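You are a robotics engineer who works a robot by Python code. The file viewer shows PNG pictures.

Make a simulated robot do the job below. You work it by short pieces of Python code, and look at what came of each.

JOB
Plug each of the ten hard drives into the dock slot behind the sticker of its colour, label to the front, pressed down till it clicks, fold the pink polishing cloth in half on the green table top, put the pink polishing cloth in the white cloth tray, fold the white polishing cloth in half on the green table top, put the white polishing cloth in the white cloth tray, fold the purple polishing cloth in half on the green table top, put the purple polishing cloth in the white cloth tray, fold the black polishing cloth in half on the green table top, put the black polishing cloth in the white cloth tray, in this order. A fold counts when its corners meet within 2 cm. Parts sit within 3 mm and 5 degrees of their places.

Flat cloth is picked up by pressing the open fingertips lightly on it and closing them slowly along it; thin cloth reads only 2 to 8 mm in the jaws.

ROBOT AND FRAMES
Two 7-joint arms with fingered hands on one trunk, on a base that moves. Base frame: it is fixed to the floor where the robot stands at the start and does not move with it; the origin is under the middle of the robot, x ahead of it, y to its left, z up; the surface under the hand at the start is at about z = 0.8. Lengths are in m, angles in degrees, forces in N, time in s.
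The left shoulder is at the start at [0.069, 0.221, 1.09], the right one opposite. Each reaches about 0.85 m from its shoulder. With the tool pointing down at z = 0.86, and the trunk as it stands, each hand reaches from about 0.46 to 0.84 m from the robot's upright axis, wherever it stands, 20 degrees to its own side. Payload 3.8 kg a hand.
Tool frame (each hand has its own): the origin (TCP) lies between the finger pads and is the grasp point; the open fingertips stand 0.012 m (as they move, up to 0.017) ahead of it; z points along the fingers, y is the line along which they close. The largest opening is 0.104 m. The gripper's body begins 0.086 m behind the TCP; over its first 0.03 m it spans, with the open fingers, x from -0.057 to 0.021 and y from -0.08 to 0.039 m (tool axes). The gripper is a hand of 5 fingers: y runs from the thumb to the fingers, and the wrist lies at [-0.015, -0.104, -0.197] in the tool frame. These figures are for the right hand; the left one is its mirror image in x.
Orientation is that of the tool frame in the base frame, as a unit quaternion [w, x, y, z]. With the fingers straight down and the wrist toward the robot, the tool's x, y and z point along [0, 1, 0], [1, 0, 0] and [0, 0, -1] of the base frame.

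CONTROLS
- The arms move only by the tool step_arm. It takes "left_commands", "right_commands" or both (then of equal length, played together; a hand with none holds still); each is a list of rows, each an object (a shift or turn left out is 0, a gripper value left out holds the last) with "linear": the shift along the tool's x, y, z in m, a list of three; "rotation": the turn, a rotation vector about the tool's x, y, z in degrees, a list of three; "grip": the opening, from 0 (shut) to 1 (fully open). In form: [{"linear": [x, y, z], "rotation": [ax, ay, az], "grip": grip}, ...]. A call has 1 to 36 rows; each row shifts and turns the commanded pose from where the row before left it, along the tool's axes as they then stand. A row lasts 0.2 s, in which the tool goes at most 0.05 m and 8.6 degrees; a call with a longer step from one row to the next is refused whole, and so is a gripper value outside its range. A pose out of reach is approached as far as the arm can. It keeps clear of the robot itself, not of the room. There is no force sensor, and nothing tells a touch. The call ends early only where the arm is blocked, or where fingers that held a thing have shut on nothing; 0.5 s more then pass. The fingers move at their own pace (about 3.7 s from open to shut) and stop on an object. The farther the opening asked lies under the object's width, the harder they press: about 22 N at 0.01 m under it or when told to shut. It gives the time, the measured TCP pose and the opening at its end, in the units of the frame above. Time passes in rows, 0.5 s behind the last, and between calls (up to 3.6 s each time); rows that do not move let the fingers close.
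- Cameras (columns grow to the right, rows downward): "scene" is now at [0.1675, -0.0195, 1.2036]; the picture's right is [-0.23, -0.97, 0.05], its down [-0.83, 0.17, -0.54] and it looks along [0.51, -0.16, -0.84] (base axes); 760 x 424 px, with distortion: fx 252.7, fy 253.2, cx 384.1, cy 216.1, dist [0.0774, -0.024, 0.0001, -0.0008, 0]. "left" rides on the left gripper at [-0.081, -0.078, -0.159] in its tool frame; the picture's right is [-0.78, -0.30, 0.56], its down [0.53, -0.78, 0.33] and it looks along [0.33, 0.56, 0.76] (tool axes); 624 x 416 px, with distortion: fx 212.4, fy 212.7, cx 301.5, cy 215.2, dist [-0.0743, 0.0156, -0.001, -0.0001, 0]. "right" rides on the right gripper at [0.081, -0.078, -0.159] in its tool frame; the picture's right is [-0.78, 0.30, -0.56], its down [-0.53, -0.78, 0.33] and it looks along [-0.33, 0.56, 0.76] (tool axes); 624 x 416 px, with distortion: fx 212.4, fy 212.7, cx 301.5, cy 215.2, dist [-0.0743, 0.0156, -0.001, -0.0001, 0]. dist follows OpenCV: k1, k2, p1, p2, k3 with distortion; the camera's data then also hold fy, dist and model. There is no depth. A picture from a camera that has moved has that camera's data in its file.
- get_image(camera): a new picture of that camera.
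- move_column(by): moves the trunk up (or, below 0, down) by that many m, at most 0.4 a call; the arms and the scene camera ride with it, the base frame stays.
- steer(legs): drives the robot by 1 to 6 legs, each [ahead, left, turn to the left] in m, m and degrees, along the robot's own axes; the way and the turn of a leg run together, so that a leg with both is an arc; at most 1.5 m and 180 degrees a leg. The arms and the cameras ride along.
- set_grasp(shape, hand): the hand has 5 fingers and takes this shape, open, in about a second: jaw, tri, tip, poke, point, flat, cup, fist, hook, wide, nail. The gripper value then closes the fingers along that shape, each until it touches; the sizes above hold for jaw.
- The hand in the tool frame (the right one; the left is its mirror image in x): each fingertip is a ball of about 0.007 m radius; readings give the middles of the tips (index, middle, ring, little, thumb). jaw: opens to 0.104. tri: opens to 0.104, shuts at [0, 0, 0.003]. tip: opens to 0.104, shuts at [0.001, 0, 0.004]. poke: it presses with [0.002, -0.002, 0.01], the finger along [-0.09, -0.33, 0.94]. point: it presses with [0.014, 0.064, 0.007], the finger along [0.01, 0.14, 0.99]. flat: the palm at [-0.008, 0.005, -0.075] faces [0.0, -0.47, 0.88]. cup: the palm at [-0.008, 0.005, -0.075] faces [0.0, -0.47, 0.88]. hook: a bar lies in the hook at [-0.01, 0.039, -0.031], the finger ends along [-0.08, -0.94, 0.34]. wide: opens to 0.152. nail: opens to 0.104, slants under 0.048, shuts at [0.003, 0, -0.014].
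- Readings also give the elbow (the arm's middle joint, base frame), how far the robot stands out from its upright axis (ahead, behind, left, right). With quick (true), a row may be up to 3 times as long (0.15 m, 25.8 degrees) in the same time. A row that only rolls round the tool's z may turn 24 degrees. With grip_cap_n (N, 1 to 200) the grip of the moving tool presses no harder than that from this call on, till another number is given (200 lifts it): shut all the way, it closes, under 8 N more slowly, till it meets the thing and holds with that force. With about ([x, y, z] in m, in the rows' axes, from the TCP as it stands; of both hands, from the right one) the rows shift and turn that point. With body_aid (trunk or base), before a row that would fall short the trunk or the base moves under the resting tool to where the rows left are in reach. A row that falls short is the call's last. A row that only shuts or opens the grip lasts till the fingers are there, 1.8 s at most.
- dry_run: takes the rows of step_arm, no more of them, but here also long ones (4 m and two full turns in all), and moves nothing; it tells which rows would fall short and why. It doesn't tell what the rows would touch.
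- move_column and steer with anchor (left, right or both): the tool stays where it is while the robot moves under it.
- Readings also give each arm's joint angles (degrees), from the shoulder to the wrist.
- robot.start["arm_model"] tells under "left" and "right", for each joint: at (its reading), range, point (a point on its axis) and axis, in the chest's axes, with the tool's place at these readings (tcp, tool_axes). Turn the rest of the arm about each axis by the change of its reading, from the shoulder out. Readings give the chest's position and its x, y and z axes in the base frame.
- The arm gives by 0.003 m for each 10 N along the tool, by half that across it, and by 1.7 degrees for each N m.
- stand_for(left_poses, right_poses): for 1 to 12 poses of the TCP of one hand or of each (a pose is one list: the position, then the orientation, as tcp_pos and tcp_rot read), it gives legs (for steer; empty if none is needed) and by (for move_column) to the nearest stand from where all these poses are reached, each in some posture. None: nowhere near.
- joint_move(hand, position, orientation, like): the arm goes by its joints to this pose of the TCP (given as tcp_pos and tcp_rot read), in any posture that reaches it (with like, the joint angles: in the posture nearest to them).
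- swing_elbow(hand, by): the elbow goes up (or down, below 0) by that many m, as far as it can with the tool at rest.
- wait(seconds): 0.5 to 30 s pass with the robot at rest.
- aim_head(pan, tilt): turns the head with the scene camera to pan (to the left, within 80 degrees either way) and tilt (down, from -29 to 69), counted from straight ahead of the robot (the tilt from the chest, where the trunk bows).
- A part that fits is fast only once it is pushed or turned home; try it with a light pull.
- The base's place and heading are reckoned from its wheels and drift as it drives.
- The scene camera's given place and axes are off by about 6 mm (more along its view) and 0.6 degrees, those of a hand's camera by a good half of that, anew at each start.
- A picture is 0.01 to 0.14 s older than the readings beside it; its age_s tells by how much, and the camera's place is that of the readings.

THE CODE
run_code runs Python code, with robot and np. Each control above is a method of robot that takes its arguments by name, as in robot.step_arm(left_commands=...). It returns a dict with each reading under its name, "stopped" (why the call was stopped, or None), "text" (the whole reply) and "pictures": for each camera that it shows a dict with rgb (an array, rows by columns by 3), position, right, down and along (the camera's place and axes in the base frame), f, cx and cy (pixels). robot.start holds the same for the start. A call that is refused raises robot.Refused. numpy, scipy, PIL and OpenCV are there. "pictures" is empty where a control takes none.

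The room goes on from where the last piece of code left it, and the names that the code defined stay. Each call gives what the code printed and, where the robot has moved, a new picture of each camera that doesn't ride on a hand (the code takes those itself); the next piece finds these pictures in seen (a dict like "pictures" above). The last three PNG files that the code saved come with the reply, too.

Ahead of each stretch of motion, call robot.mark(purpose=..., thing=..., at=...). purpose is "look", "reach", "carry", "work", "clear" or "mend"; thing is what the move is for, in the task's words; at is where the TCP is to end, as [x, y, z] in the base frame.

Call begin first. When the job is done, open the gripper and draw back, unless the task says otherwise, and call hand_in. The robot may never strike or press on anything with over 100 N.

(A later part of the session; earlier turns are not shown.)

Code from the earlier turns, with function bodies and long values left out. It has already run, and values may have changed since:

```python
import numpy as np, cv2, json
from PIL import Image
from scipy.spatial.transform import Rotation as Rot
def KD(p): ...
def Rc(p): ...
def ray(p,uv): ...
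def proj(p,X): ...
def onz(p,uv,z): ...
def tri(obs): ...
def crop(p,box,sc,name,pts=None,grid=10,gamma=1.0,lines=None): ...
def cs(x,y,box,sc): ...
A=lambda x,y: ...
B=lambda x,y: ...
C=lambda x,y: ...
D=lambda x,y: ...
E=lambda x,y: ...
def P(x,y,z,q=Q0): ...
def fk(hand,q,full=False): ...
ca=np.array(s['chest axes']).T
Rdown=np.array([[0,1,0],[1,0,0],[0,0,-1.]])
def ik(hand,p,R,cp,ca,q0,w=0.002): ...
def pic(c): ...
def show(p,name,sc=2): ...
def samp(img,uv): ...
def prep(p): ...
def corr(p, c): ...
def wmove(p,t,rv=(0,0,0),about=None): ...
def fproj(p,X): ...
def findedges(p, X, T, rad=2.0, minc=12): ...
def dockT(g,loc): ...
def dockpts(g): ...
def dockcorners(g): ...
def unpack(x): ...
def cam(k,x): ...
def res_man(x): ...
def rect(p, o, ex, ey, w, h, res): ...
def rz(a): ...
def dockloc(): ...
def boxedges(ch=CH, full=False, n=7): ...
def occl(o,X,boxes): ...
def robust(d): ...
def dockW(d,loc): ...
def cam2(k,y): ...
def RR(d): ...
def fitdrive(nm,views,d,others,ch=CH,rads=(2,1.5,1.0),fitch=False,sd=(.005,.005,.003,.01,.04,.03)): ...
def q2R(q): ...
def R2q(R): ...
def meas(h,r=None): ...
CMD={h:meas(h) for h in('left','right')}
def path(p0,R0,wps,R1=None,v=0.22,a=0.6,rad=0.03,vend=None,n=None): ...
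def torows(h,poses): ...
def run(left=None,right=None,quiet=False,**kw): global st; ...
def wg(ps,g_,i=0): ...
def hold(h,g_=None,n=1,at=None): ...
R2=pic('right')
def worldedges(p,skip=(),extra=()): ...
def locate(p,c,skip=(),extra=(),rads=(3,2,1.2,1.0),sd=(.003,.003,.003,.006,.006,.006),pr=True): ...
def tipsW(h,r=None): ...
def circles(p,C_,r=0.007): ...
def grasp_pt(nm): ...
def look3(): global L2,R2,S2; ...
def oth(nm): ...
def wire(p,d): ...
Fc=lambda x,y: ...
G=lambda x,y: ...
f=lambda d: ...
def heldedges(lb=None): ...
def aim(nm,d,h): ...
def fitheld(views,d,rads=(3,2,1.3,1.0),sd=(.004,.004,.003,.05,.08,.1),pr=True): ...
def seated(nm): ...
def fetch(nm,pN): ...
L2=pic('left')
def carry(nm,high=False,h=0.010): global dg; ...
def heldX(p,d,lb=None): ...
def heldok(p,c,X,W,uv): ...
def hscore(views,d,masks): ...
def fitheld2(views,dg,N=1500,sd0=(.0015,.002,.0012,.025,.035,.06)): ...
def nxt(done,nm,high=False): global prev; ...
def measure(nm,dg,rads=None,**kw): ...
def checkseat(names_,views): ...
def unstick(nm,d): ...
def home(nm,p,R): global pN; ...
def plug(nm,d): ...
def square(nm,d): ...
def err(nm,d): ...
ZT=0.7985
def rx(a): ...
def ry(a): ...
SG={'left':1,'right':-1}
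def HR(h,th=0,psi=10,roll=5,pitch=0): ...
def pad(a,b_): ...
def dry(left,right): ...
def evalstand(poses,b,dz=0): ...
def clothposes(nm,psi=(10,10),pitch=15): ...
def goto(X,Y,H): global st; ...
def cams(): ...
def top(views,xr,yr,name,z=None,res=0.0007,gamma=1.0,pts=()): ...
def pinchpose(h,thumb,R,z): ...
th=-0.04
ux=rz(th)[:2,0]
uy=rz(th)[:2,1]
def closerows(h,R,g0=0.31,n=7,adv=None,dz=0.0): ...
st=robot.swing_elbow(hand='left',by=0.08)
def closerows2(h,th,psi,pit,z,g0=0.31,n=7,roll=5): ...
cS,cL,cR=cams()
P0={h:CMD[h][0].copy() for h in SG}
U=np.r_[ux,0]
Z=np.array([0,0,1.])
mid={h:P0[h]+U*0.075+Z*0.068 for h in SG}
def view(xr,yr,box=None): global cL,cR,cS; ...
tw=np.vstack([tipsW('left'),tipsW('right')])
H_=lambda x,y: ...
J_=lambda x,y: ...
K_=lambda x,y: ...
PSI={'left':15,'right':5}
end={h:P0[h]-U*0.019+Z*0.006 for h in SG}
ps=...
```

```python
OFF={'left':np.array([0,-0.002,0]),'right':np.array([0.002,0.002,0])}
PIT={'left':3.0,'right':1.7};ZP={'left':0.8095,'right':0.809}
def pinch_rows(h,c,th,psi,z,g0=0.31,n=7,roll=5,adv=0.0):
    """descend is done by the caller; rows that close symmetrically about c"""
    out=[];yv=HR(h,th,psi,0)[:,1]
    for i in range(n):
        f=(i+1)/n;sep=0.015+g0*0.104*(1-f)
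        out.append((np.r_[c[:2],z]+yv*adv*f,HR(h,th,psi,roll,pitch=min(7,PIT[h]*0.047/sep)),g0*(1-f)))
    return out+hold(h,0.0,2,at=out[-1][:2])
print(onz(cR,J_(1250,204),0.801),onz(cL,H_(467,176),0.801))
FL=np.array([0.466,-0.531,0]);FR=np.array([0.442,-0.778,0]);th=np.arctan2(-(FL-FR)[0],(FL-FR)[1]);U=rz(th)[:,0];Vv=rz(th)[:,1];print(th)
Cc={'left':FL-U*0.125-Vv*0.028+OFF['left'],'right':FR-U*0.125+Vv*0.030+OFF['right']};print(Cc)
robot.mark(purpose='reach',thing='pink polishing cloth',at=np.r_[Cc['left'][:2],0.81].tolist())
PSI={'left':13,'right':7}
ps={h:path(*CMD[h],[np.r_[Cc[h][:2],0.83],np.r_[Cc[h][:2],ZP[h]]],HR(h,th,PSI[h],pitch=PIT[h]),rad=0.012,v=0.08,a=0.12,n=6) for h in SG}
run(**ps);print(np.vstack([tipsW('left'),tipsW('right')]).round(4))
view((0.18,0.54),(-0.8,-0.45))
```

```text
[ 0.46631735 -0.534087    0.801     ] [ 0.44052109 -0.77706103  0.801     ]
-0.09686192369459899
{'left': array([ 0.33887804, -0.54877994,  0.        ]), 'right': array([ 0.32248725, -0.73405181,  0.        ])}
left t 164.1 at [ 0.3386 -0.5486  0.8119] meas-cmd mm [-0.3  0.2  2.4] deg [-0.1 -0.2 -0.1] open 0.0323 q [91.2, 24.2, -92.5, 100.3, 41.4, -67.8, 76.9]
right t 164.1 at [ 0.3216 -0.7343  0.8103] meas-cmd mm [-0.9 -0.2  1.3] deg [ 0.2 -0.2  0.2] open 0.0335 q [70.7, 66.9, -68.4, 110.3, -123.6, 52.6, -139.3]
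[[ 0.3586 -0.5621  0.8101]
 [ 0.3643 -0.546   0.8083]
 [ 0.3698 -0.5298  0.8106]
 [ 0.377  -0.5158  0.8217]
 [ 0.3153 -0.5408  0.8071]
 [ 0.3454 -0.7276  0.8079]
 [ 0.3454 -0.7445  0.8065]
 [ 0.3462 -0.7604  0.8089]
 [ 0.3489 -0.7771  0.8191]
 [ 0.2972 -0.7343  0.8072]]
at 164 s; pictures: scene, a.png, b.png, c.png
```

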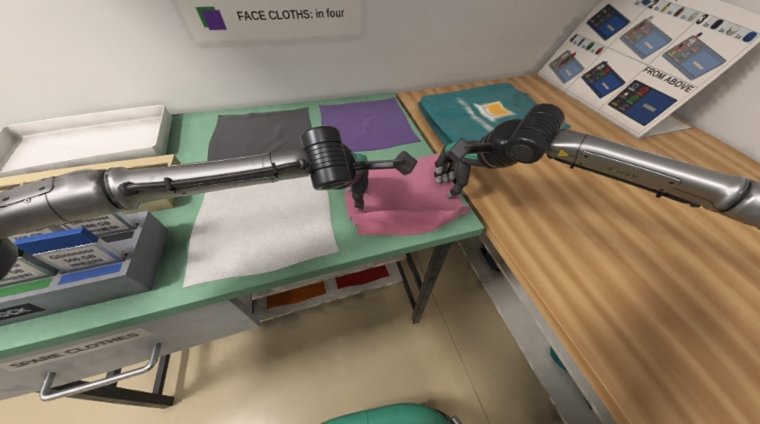

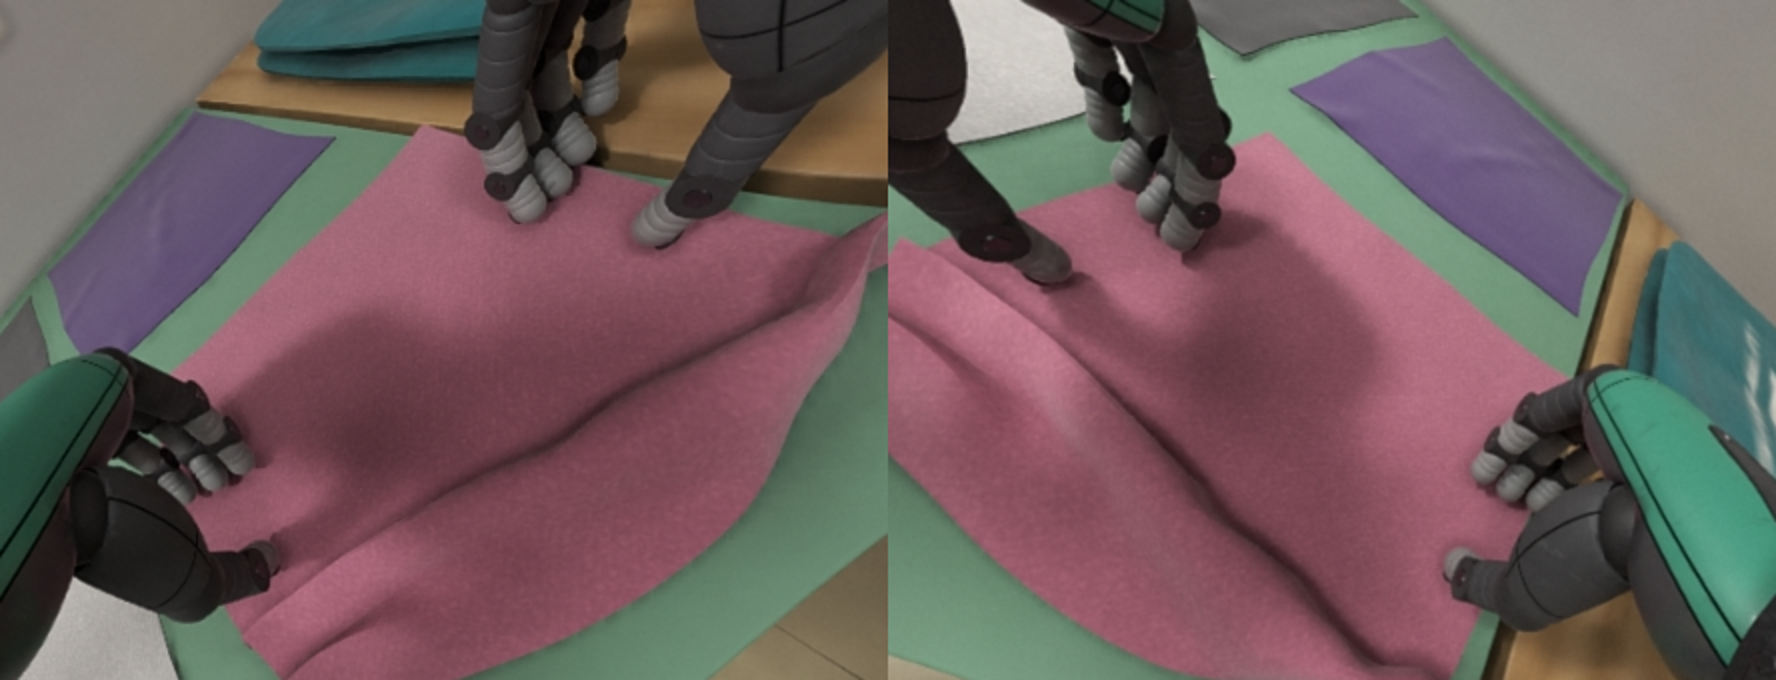

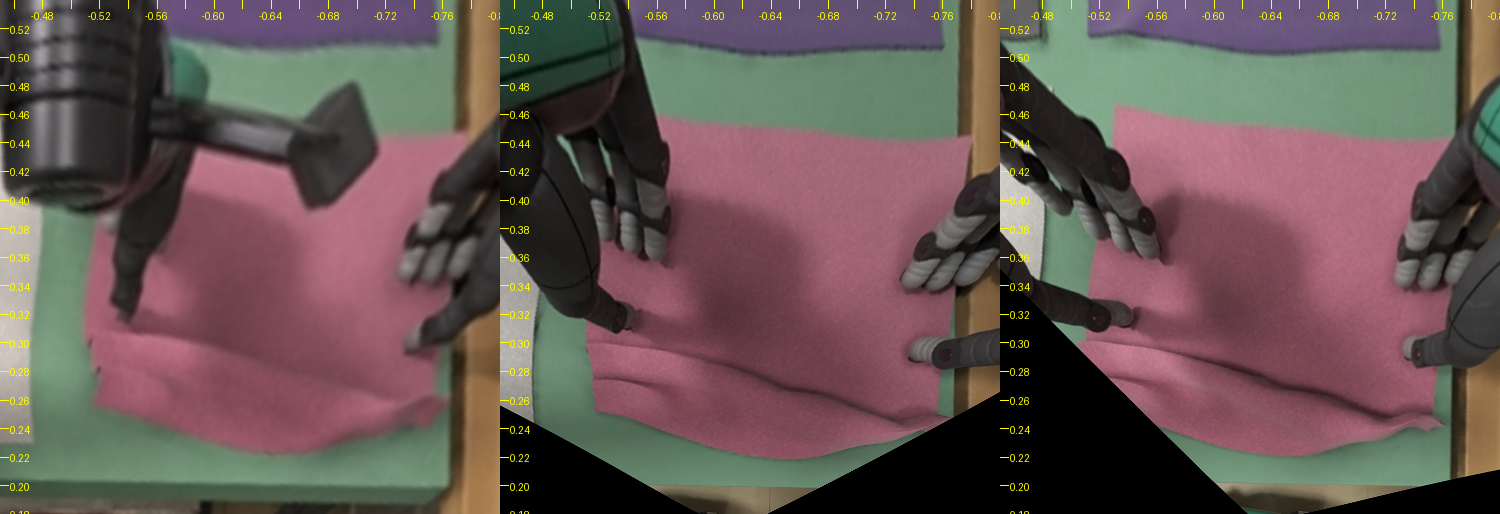

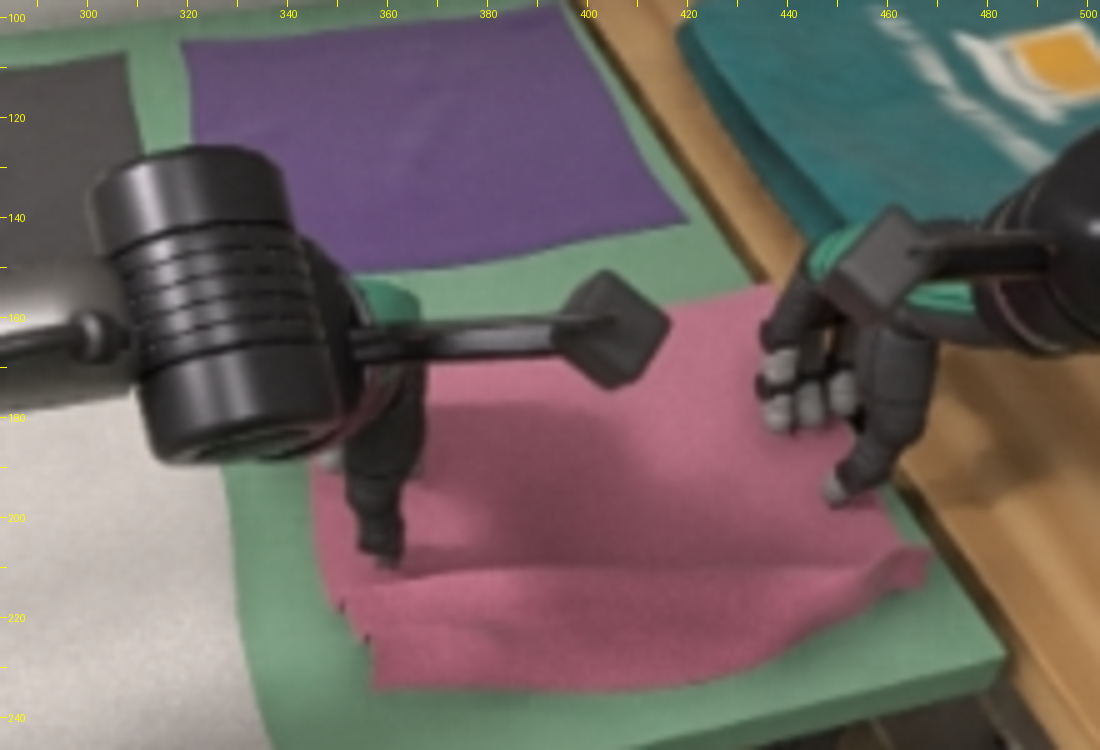

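```python
PIT['left']=2.3
ps={h:pinch_rows(h,Cc[h],th,PSI[h],ZP[h]) for h in SG}
run(**ps);print(st['left_fingertips'],st['right_fingertips'])
view((0.18,0.54),(-0.8,-0.45))
```

```text
left t 166.8 at [ 0.3387 -0.5485  0.8113] meas-cmd mm [-0.2  0.3  1.8] deg [0.2 0.1 0.1] open 0.0 q [91.6, 24.6, -94.4, 102.8, 36.3, -68.1, 80.4]
right t 166.8 at [ 0.3231 -0.7347  0.8112] meas-cmd mm [ 0.6 -0.6  2.2] deg [-0.1 -0.2  0.2] open 0.0 q [69.1, 68.6, -68.2, 112.9, -128.7, 49.5, -136.1]
STOPPED stopped in row 9 (right hand): the held thing left the tool; the commanded pose is now the measured one
[[-0.0068, 0.0036, 0.005], [0.0115, -0.0004, 0.0043], [0.0282, 0.0009, 0.0003], [0.0433, 0.0013, -0.0121], [-0.0001, -0.0027, 0.003]] [[0.0075, 0.0041, 0.0052], [-0.0103, 0.0015, 0.0045], [-0.0285, -0.0002, 0.0002], [-0.043, 0.0008, -0.0122], [-0.0009, 0.0015, 0.002]]
at 167 s; pictures: scene, a.png, b.png, c.png
```

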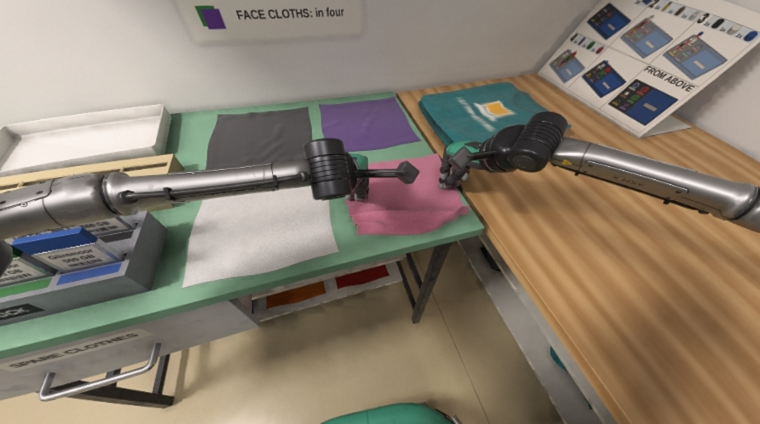

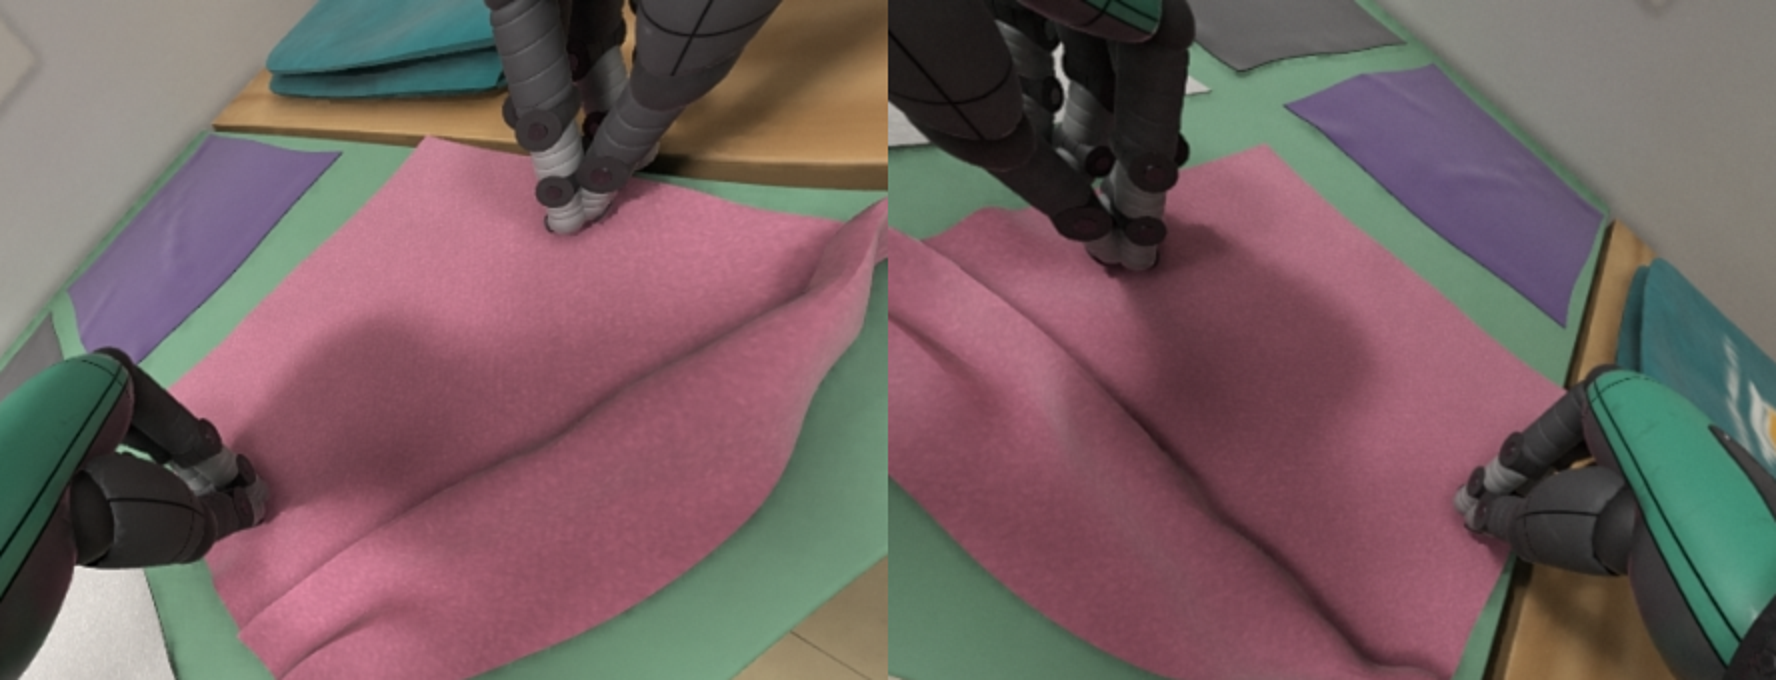

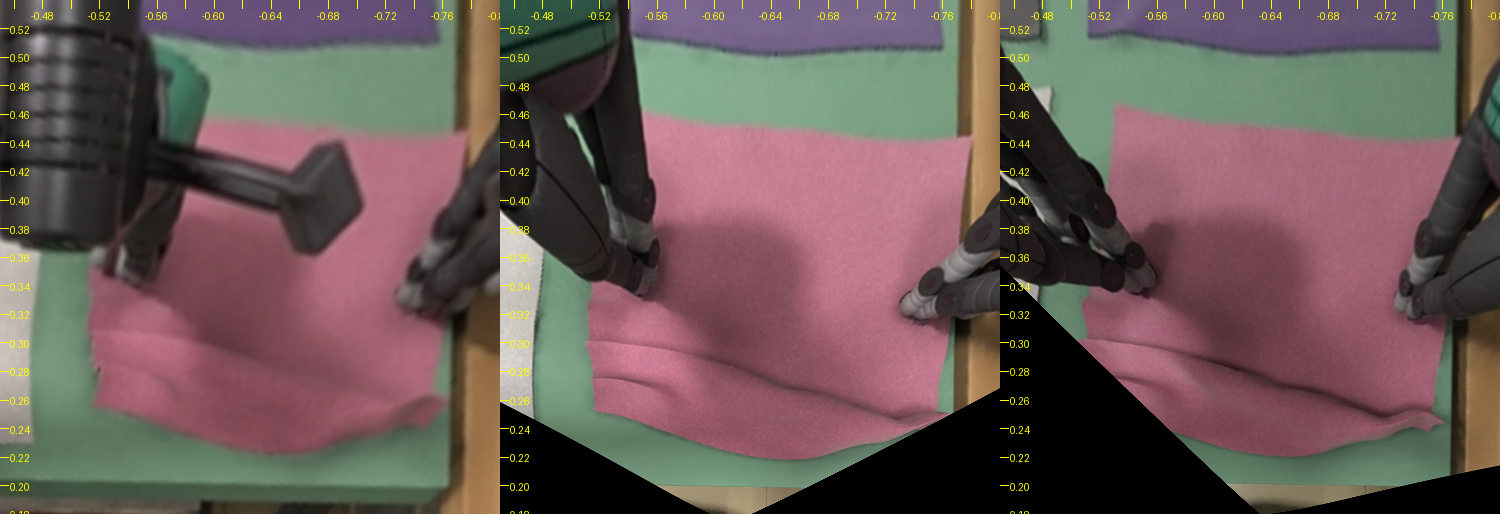

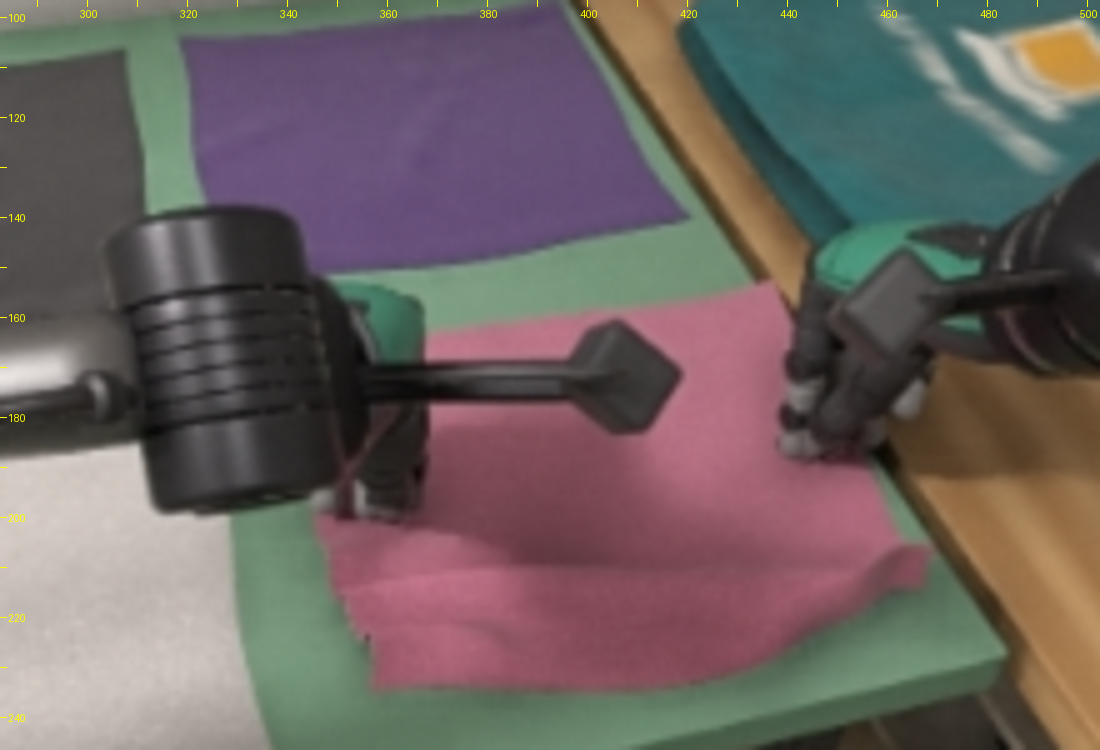

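```python
for h in SG:
    CMD[h]=meas(h)
def HB(h,th=0,psi=80,roll=3,tip=0,pitch=0):
    s_=SG[h];return rz(th)@ry(-np.radians(pitch))@rz(-s_*np.radians(psi))@ry(-np.radians(tip))@rx(-s_*np.radians(roll))@Rdown
def evalB(poses,b,show=False):
    cpb=np.array([b[0],b[1],0])+rz(np.radians(b[2]))@[0.03,0,1.0985];cab=rz(np.radians(b[2]))@ca;out=[]
    for h in SG:
        q=np.array([70,50,-60,100,60,-55,-10.]);ms=[];ez=[]
        for p,R in poses[h]:
            q,e,m=ik(h,p,R,cpb,cab,q);ms.append(round(m) if e<1e-3 else -round(e*1e3));ez.append((cab@fk(h,q,True)[2][3]+cpb)[2])
            if show:print(h,q.round(0))
        out.append((ms,round(float(min(ez)),2)))
    return out
def posesB(xc,yc,th,seq,psi=80):
    return {h:[(np.array([xc,yc,0])+rz(th)@[a,SG[h]*0.105,z],HB(h,th,psi,pitch=pt)) for a,z,pt in seq] for h in SG}
seq=[(0,0.81,0),(0.09,0.96,15),(-0.02,0.815,0),(0,0.99,0)]
print('pink',evalB(posesB(0.33,-0.64,-0.1,seq),(-0.2,-0.423,-8),True))
print('white',evalB(posesB(0.36,-0.355,-0.035,seq),(-0.17,-0.355,0)))
seqf=[(0,0.81,0),(0,0.81,10),(0.0,0.96,10),(-0.11,0.815,0)]
for b_ in((0.03,-0.42,-5),(0.03,-0.42,-10),(0.0,-0.42,-8),(0.03,-0.44,-6)):print('purple',b_,evalB(posesB(0.638,-0.637,-0.04,seqf),b_))
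print('black',evalB(posesB(0.644,-0.357,-0.035,seqf),(0.02,-0.357,0)))
seqt=[(-0.08,0.98,10),(0.06,0.97,30),(0.055,0.92,30),(-0.055,0.82,10)]
for b_ in((0,0.03,0),(0,-0.05,0),(0,-0.1,6),(0.02,-0.05,4)):print('tray',b_,evalB(posesB(0.69,0.033,0.055,seqt),b_))
```

```text
left [ 79.  23. -71.  80.  87. -63. -29.]
left [ 96.  18. -69.  68.  89. -66. -36.]
left [ 79.  26. -72.  86.  86. -63. -25.]
left [101.  24. -73.  79. 102. -73. -22.]
right [ 75.  52. -63.  76. 108. -77. -66.]
right [ 95.  45. -65.  63. 108. -79. -70.]
right [ 72.  56. -61.  83. 108. -76. -63.]
right [104.  54. -77.  75. 121. -87. -56.]
pink [([46, 41, 49, 42], 0.99), ([38, 36, 39, 28], 1.01)]
white [([47, 44, 48, 36], 0.99), ([49, 46, 45, 38], 0.99)]
purple (0.03, -0.42, -5) [([32, 38, 38, 47], 0.99), ([31, 39, 32, 38], 1.01)]
purple (0.03, -0.42, -10) [([41, 46, 47, 49], 0.99), ([26, 38, 30, 38], 1.01)]
purple (0.0, -0.42, -8) [([31, 38, 39, 49], 0.99), ([-12, 36, 28, 37], 1.02)]
purple (0.03, -0.44, -6) [([37, 43, 43, 51], 0.99), ([33, 41, 33, 39], 1.0)]
black [([41, 48, 40, 47], 0.99), ([44, 51, 43, 46], 0.99)]
tray (0, 0.03, 0) [([43, 47, 48, 51], 0.99), ([39, 38, 41, 47], 1.0)]
tray (0, -0.05, 0) [([39, 48, 51, 47], 1.0), ([42, 31, 33, 44], 1.0)]
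tray (0, -0.1, 6) [([36, 28, 35, 43], 1.0), ([44, 37, 39, 48], 0.99)]
tray (0.02, -0.05, 4) [([40, 48, 51, 47], 0.99), ([43, 45, 46, 51], 0.99)]
at 167 s; pictures: none, as the robot has not moved
```

```python
cpb=np.array(st['chest position']);cab=np.array(st['chest axes']).T
def W(h,q):
    p,R,pts=fk(h,q,True);return cab@p+cpb,cab@R,pts@cab.T+cpb
pA=np.array([0.30,-0.78,0.99]);RA=HR('right',th,15,pitch=10)
qA,e,m=ik('right',pA,RA,cpb,cab,np.array(st['right_joint angles']));print(qA.round(0),e,m)
pB=np.array([0.31,-0.78,0.97]);RB=HB('right',th)
qB,e,m=ik('right',pB,RB,cpb,cab,np.array([75,52,-63,76,108,-77,-66.]));print(qB.round(0),e,m)
for f in np.linspace(0,1,11):
    p,R,pts=W('right',qA+(qB-qA)*f);print(round(f,1),p.round(2),'cam',(p+R@[0.1,-0.09,-0.17]).round(2),'elbow',pts[3].round(2))
qC,e,m=ik('right',pB,RB,cpb,cab,qA);print('same branch',qC.round(0),e,m)
```

```text
[ 109.   81.  -85.  115.  -96.   56. -159.] 2.2209208212126638e-05 12.632213973813634
[103.  57. -78.  74. 121. -88. -62.] 4.578940783268951e-06 26.9121467837371
0.0 [ 0.3  -0.78  0.99] cam [ 0.17 -0.71  1.15] elbow [-0.13 -0.94  1.1 ]
0.1 [ 0.32 -0.71  1.05] cam [ 0.19 -0.72  1.22] elbow [-0.12 -0.94  1.1 ]
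0.2 [ 0.35 -0.68  1.13] cam [ 0.22 -0.78  1.27] elbow [-0.11 -0.94  1.1 ]
0.3 [ 0.38 -0.71  1.21] cam [ 0.24 -0.85  1.29] elbow [-0.09 -0.94  1.1 ]
0.4 [ 0.42 -0.78  1.26] cam [ 0.27 -0.93  1.26] elbow [-0.08 -0.94  1.1 ]
0.5 [ 0.46 -0.86  1.24] cam [ 0.27 -0.97  1.2 ] elbow [-0.07 -0.93  1.1 ]
0.6 [ 0.47 -0.93  1.18] cam [ 0.27 -0.98  1.13] elbow [-0.06 -0.93  1.1 ]
0.7 [ 0.46 -0.95  1.09] cam [ 0.25 -0.94  1.08] elbow [-0.05 -0.92  1.1 ]
0.8 [ 0.43 -0.92  1.01] cam [ 0.22 -0.9   1.07] elbow [-0.04 -0.92  1.1 ]
0.9 [ 0.37 -0.85  0.96] cam [ 0.2  -0.86  1.1 ] elbow [-0.03 -0.91  1.1 ]
1.0 [ 0.31 -0.78  0.97] cam [ 0.2  -0.84  1.14] elbow [-0.02 -0.91  1.1 ]
same branch [ 155.   56. -147.  124.  -98.   31. -172.] 0.22584044345396334 7.560174708487466e-12
at 167 s; pictures: none, as the robot has not moved
```

```python
ML=FL-U*0.125;MR=FR-U*0.125
robot.mark(purpose='mend',thing='pink polishing cloth',at=[0.342,-0.53,0.86])
pl=path(*CMD['left'],[CMD['left'][0]+Z*0.015],n=1);pr=path(*CMD['right'],[CMD['right'][0]+Z*0.015],n=1)
pl+=wg(path(*pl[-1][:2],[pl[-1][0]+Z*0.04,np.array([0.342,-0.525,0.87])],HB('left',th),n=10),0.31)
pr+=wg(path(*pr[-1][:2],[np.array([0.31,-0.78,0.96])],HR('right',th,10,pitch=10),n=10),0.31)
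if dry(pl,pr):
    run(left=pl,right=pr)
    try:
        st=robot.joint_move(hand='right',position=[0.315,-0.78,0.95],orientation=R2q(HB('right',th)),like=[95,55,-72,75,116,-84,-62])
        print(st['text']);CMD['right']=meas('right')
    except robot.Refused as ex:print('refused',ex)
```

```text
every row is in reach
Traceback (most recent call last):
  File "code68", line 8, in <module>
    run(left=pl,right=pr)
    ~~~^^^^^^^^^^^^^^^^^^
  File "code13", line 40, in run
    st=robot.step_arm(**args,**kw)
Refused: row 5 steps farther than a row can; nothing moved
at 168 s; pictures: scene
```

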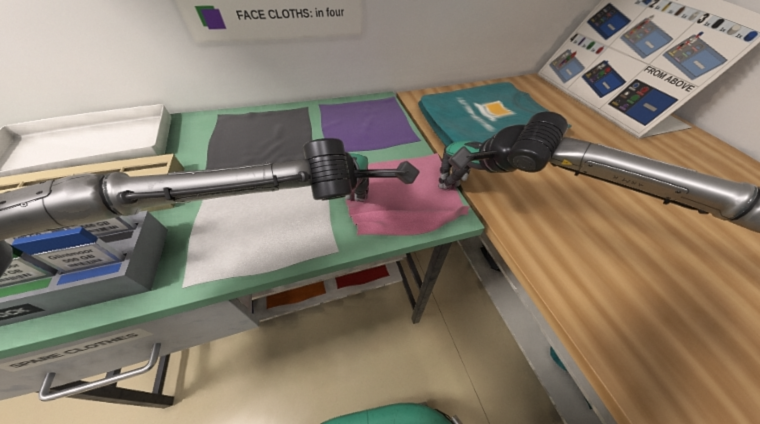

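```python
_path=path
def path(p0,R0,wps,R1=None,**kw):
    ps=_path(p0,R0,wps,R1,**kw)
    if R1 is None:return ps
    rv=Rot.from_matrix(R0.T@R1).as_rotvec();N=len(ps)
    return [(q[0],R0@Rot.from_rotvec(rv*(i+1)/N).as_matrix()) for i,q in enumerate(ps)]
pl=path(*CMD['left'],[CMD['left'][0]+Z*0.015],n=1);pr=path(*CMD['right'],[CMD['right'][0]+Z*0.015],n=1)
pl+=wg(path(*pl[-1][:2],[pl[-1][0]+Z*0.04,np.array([0.342,-0.525,0.87])],HB('left',th),n=9),0.31)
pr+=wg(path(*pr[-1][:2],[np.array([0.31,-0.78,0.96])],HR('right',th,10,pitch=10),n=9),0.31)
run(left=pl,right=pr)
try:
    st=robot.joint_move(hand='right',position=[0.315,-0.78,0.95],orientation=R2q(HB('right',th)),like=[95,55,-72,75,116,-84,-62])
    print(st['text']);CMD['right']=meas('right')
except robot.Refused as ex:print('refused',ex)
```

```text
left t 172.9 at [ 0.3428 -0.5248  0.8705] meas-cmd mm [0.8 0.2 0.5] deg [-0.3 -0.  -0.3] open 0.0311 q [96.0, 28.5, -85.2, 82.9, 103.7, -58.4, -27.9]
right t 172.9 at [ 0.3101 -0.7802  0.9592] meas-cmd mm [ 0.1 -0.2 -0.8] deg [-0.1  0.1  0.2] open 0.0304 q [79.6, 78.4, -57.6, 115.9, -106.7, 57.4, -152.3]
t: 178.0
left_tcp_pos: [0.3431, -0.5247, 0.8701]
left_tcp_rot: [0.004, 0.999, 0.036, -0.026]
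left_opening: 0.0311
left_shape: jaw
left_fingertips: [[-0.006, 0.0223, 0.0043], [0.0112, 0.0225, 0.0034], [0.0275, 0.0241, -0.0009], [0.043, 0.0257, -0.0118], [-0.0002, -0.0241, 0.0031]]
left_joint angles: [95.9, 28.5, -85.3, 82.9, 103.7, -58.4, -27.9]
left_elbow: [0.181, -0.1409, 1.0628]
right_tcp_pos: [0.3155, -0.7799, 0.9499]
right_tcp_rot: [-0.026, 0.135, 0.991, 0.001]
right_opening: 0.0305
right_shape: jaw
right_fingertips: [[0.006, 0.0225, 0.0037], [-0.0106, 0.0231, 0.004], [-0.0265, 0.0242, 0.0001], [-0.0429, 0.0255, -0.0124], [-0.0001, -0.0245, 0.0024]]
right_joint angles: [93.2, 55.2, -66.4, 73.5, 114.7, -90.0, -61.1]
right_elbow: [-0.009, -0.902, 1.0721]
trunk travel left (down, up): [-0.173, 0.283]
robot x, y, heading: [-0.1987, -0.4229, -8.0]
stands out: [0.63, 0.36, 0.4, 0.51]
chest position: [-0.171, -0.4289, 1.0974]
chest axes: [[0.9682, -0.1372, -0.209], [0.1403, 0.9901, 0.0], [0.2069, -0.0293, 0.9779]]
head pan, tilt: [-10.0, 38.1]
at 178 s; pictures: scene
```

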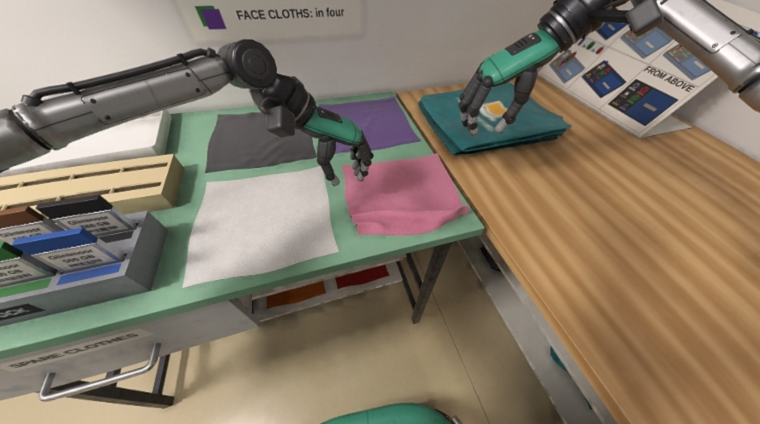

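```python
def view(xr,yr,pts=()):
    global cS,cL,cR
    look3();cS,cL,cR=cams()
    Image.fromarray(np.hstack([L2['rgb'][:360,180:],R2['rgb'][:360,:444]])).resize((1776,720),Image.BICUBIC).save('a.png')
    top([cS,cL,cR],xr,yr,'b.png',pts=pts)
    c=fproj(cS,np.array([[np.mean(xr),np.mean(yr),ZT+0.03]]))[0].astype(int)
    crop(cS,(max(0,c[0]-110),max(0,c[1]-90),c[0]+110,c[1]+70),5,'c.png')
view((0.18,0.54),(-0.81,-0.46),pts=[ML,MR,FL,FR])
```

```text
at 178 s; pictures: a.png, b.png, c.png
```

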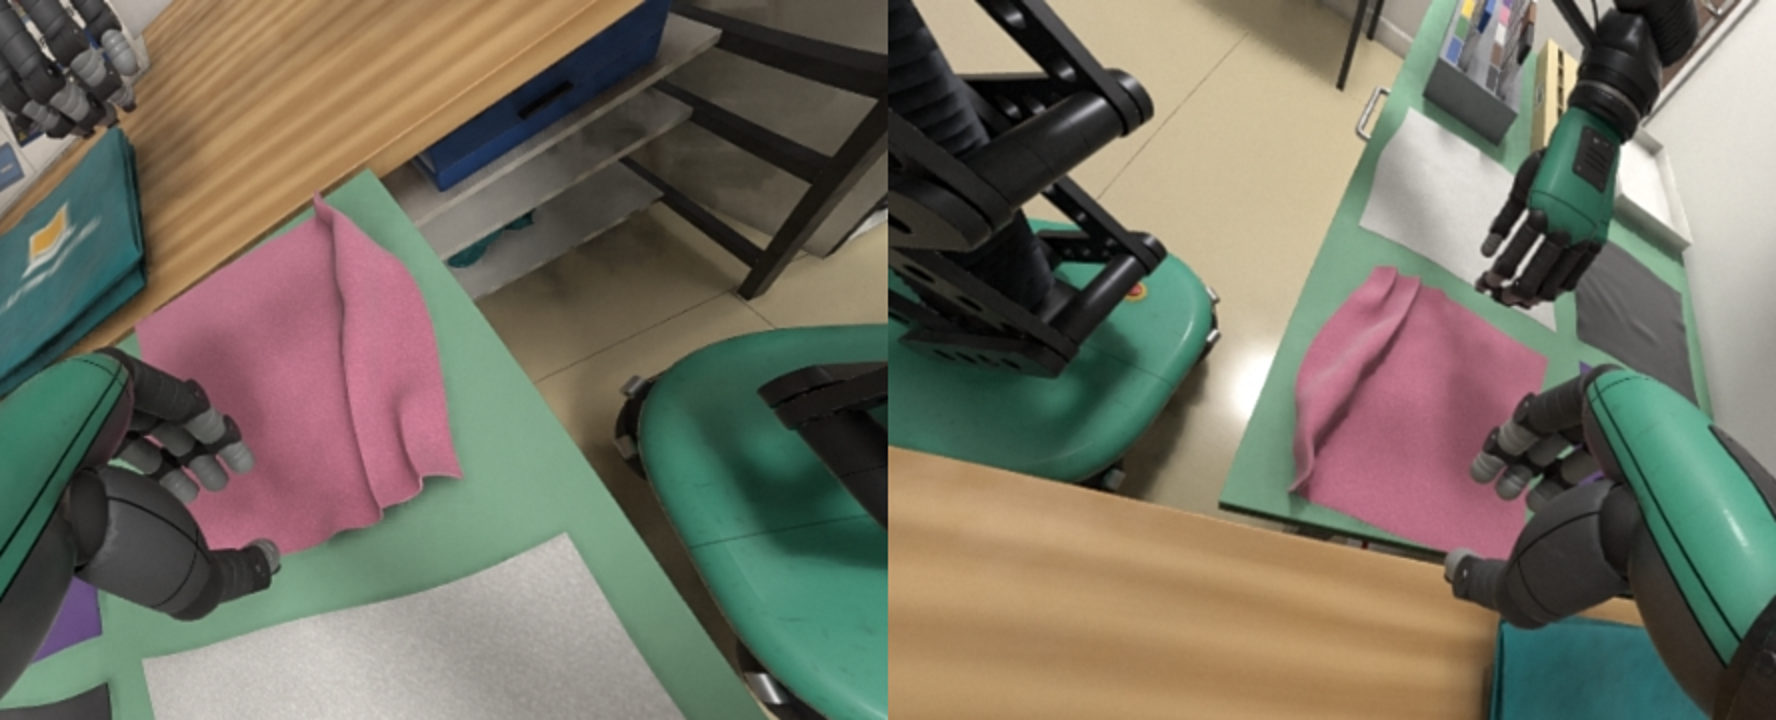

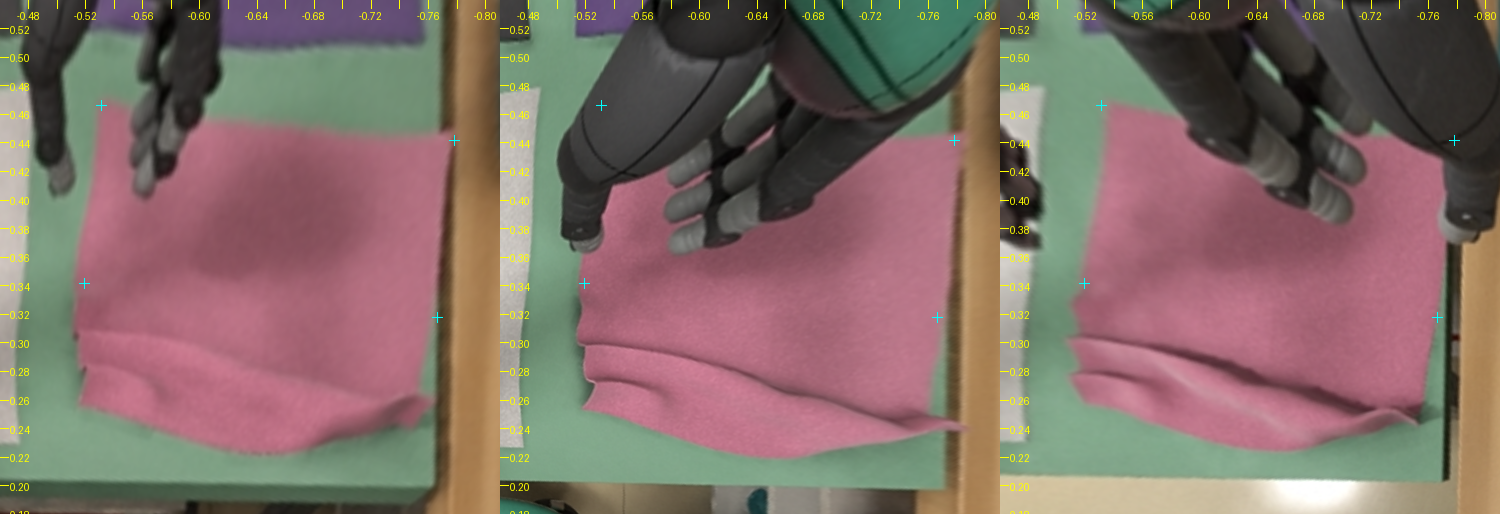

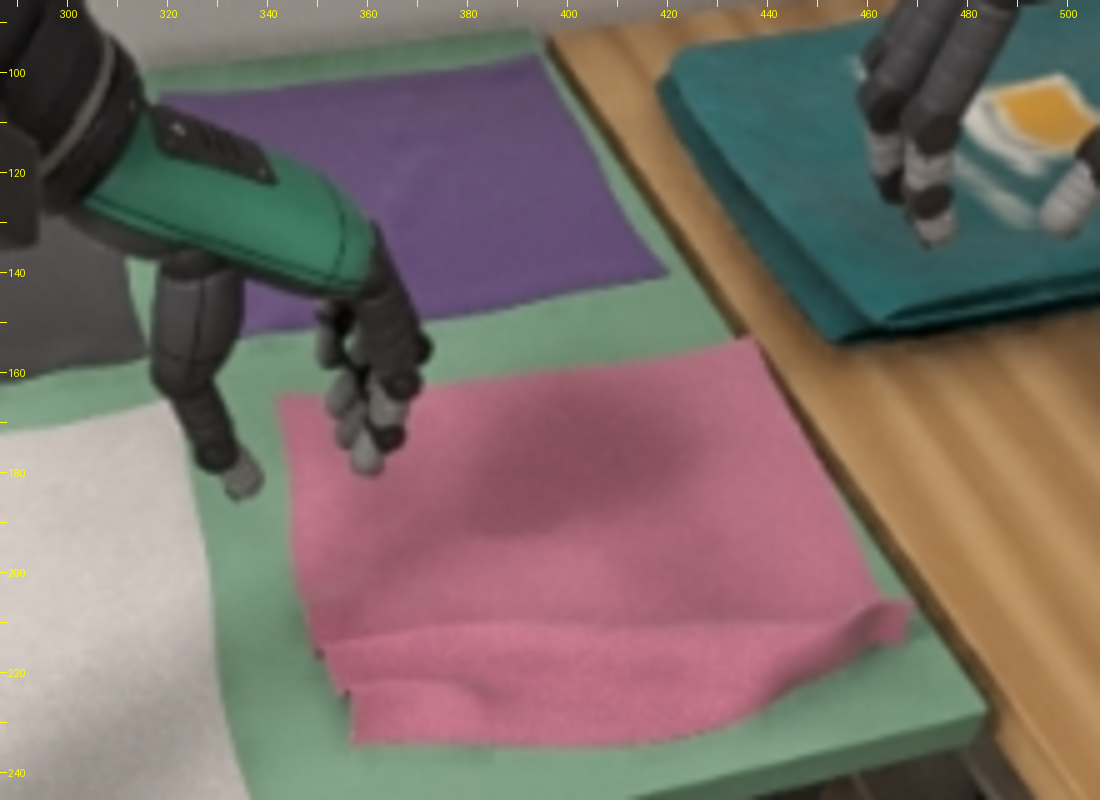

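```python
TOFF={'left':np.array([0.0025,0,0]),'right':np.array([-0.002,-0.003,0])}
TIP={'left':2.3,'right':1.5}
def startpose(h,M,th,z,out=0.003,psi=80):
    R=HB(h,th,psi,tip=TIP[h]);inw=-SG[h]*rz(th)[:,1]
    p=np.r_[M[:2],0]+inw*(0.0242-out)-rz(th)[:,0]*0.002-R@TOFF[h];p[2]=z;return p,R
M={'left':np.array([0.342,-0.518]),'right':np.array([0.318,-0.767])}
SP={h:startpose(h,M[h],th,0.8105) for h in SG}
robot.mark(purpose='reach',thing='pink polishing cloth',at=SP['left'][0].tolist())
ps={h:path(*CMD[h],[SP[h][0]+Z*0.04,SP[h][0]+Z*0.008],SP[h][1],rad=0.025,v=0.15,a=0.3,n=7) for h in SG}
for h in SG:ps[h]+=path(*ps[h][-1][:2],[SP[h][0]],n=2)
run(**ps);tw=np.vstack([tipsW('left'),tipsW('right')]);print(tw.round(4))
view((0.18,0.54),(-0.81,-0.46),pts=[ML,MR,FL,FR])
```

```text
left t 180.9 at [ 0.3359 -0.5386  0.8115] meas-cmd mm [0.4 0.5 1. ] deg [-0.1 -0.1 -0.3] open 0.032 q [89.4, 27.2, -86.5, 82.0, 100.6, -51.7, -30.1]
right t 180.9 at [ 0.317  -0.7414  0.8112] meas-cmd mm [0.1 0.9 0.7] deg [0.4 0.  0.1] open 0.0305 q [79.2, 54.1, -70.1, 76.5, 113.8, -73.6, -67.4]
[[ 0.3313 -0.5614  0.8085]
 [ 0.3485 -0.5604  0.8085]
 [ 0.3651 -0.5606  0.812 ]
 [ 0.3812 -0.5606  0.8221]
 [ 0.3338 -0.5147  0.8074]
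 [ 0.3171 -0.718   0.8086]
 [ 0.3332 -0.7218  0.8074]
 [ 0.349  -0.7251  0.8104]
 [ 0.3656 -0.7287  0.8221]
 [ 0.3105 -0.7649  0.808 ]]
at 181 s; pictures: scene, a.png, b.png, c.png
```

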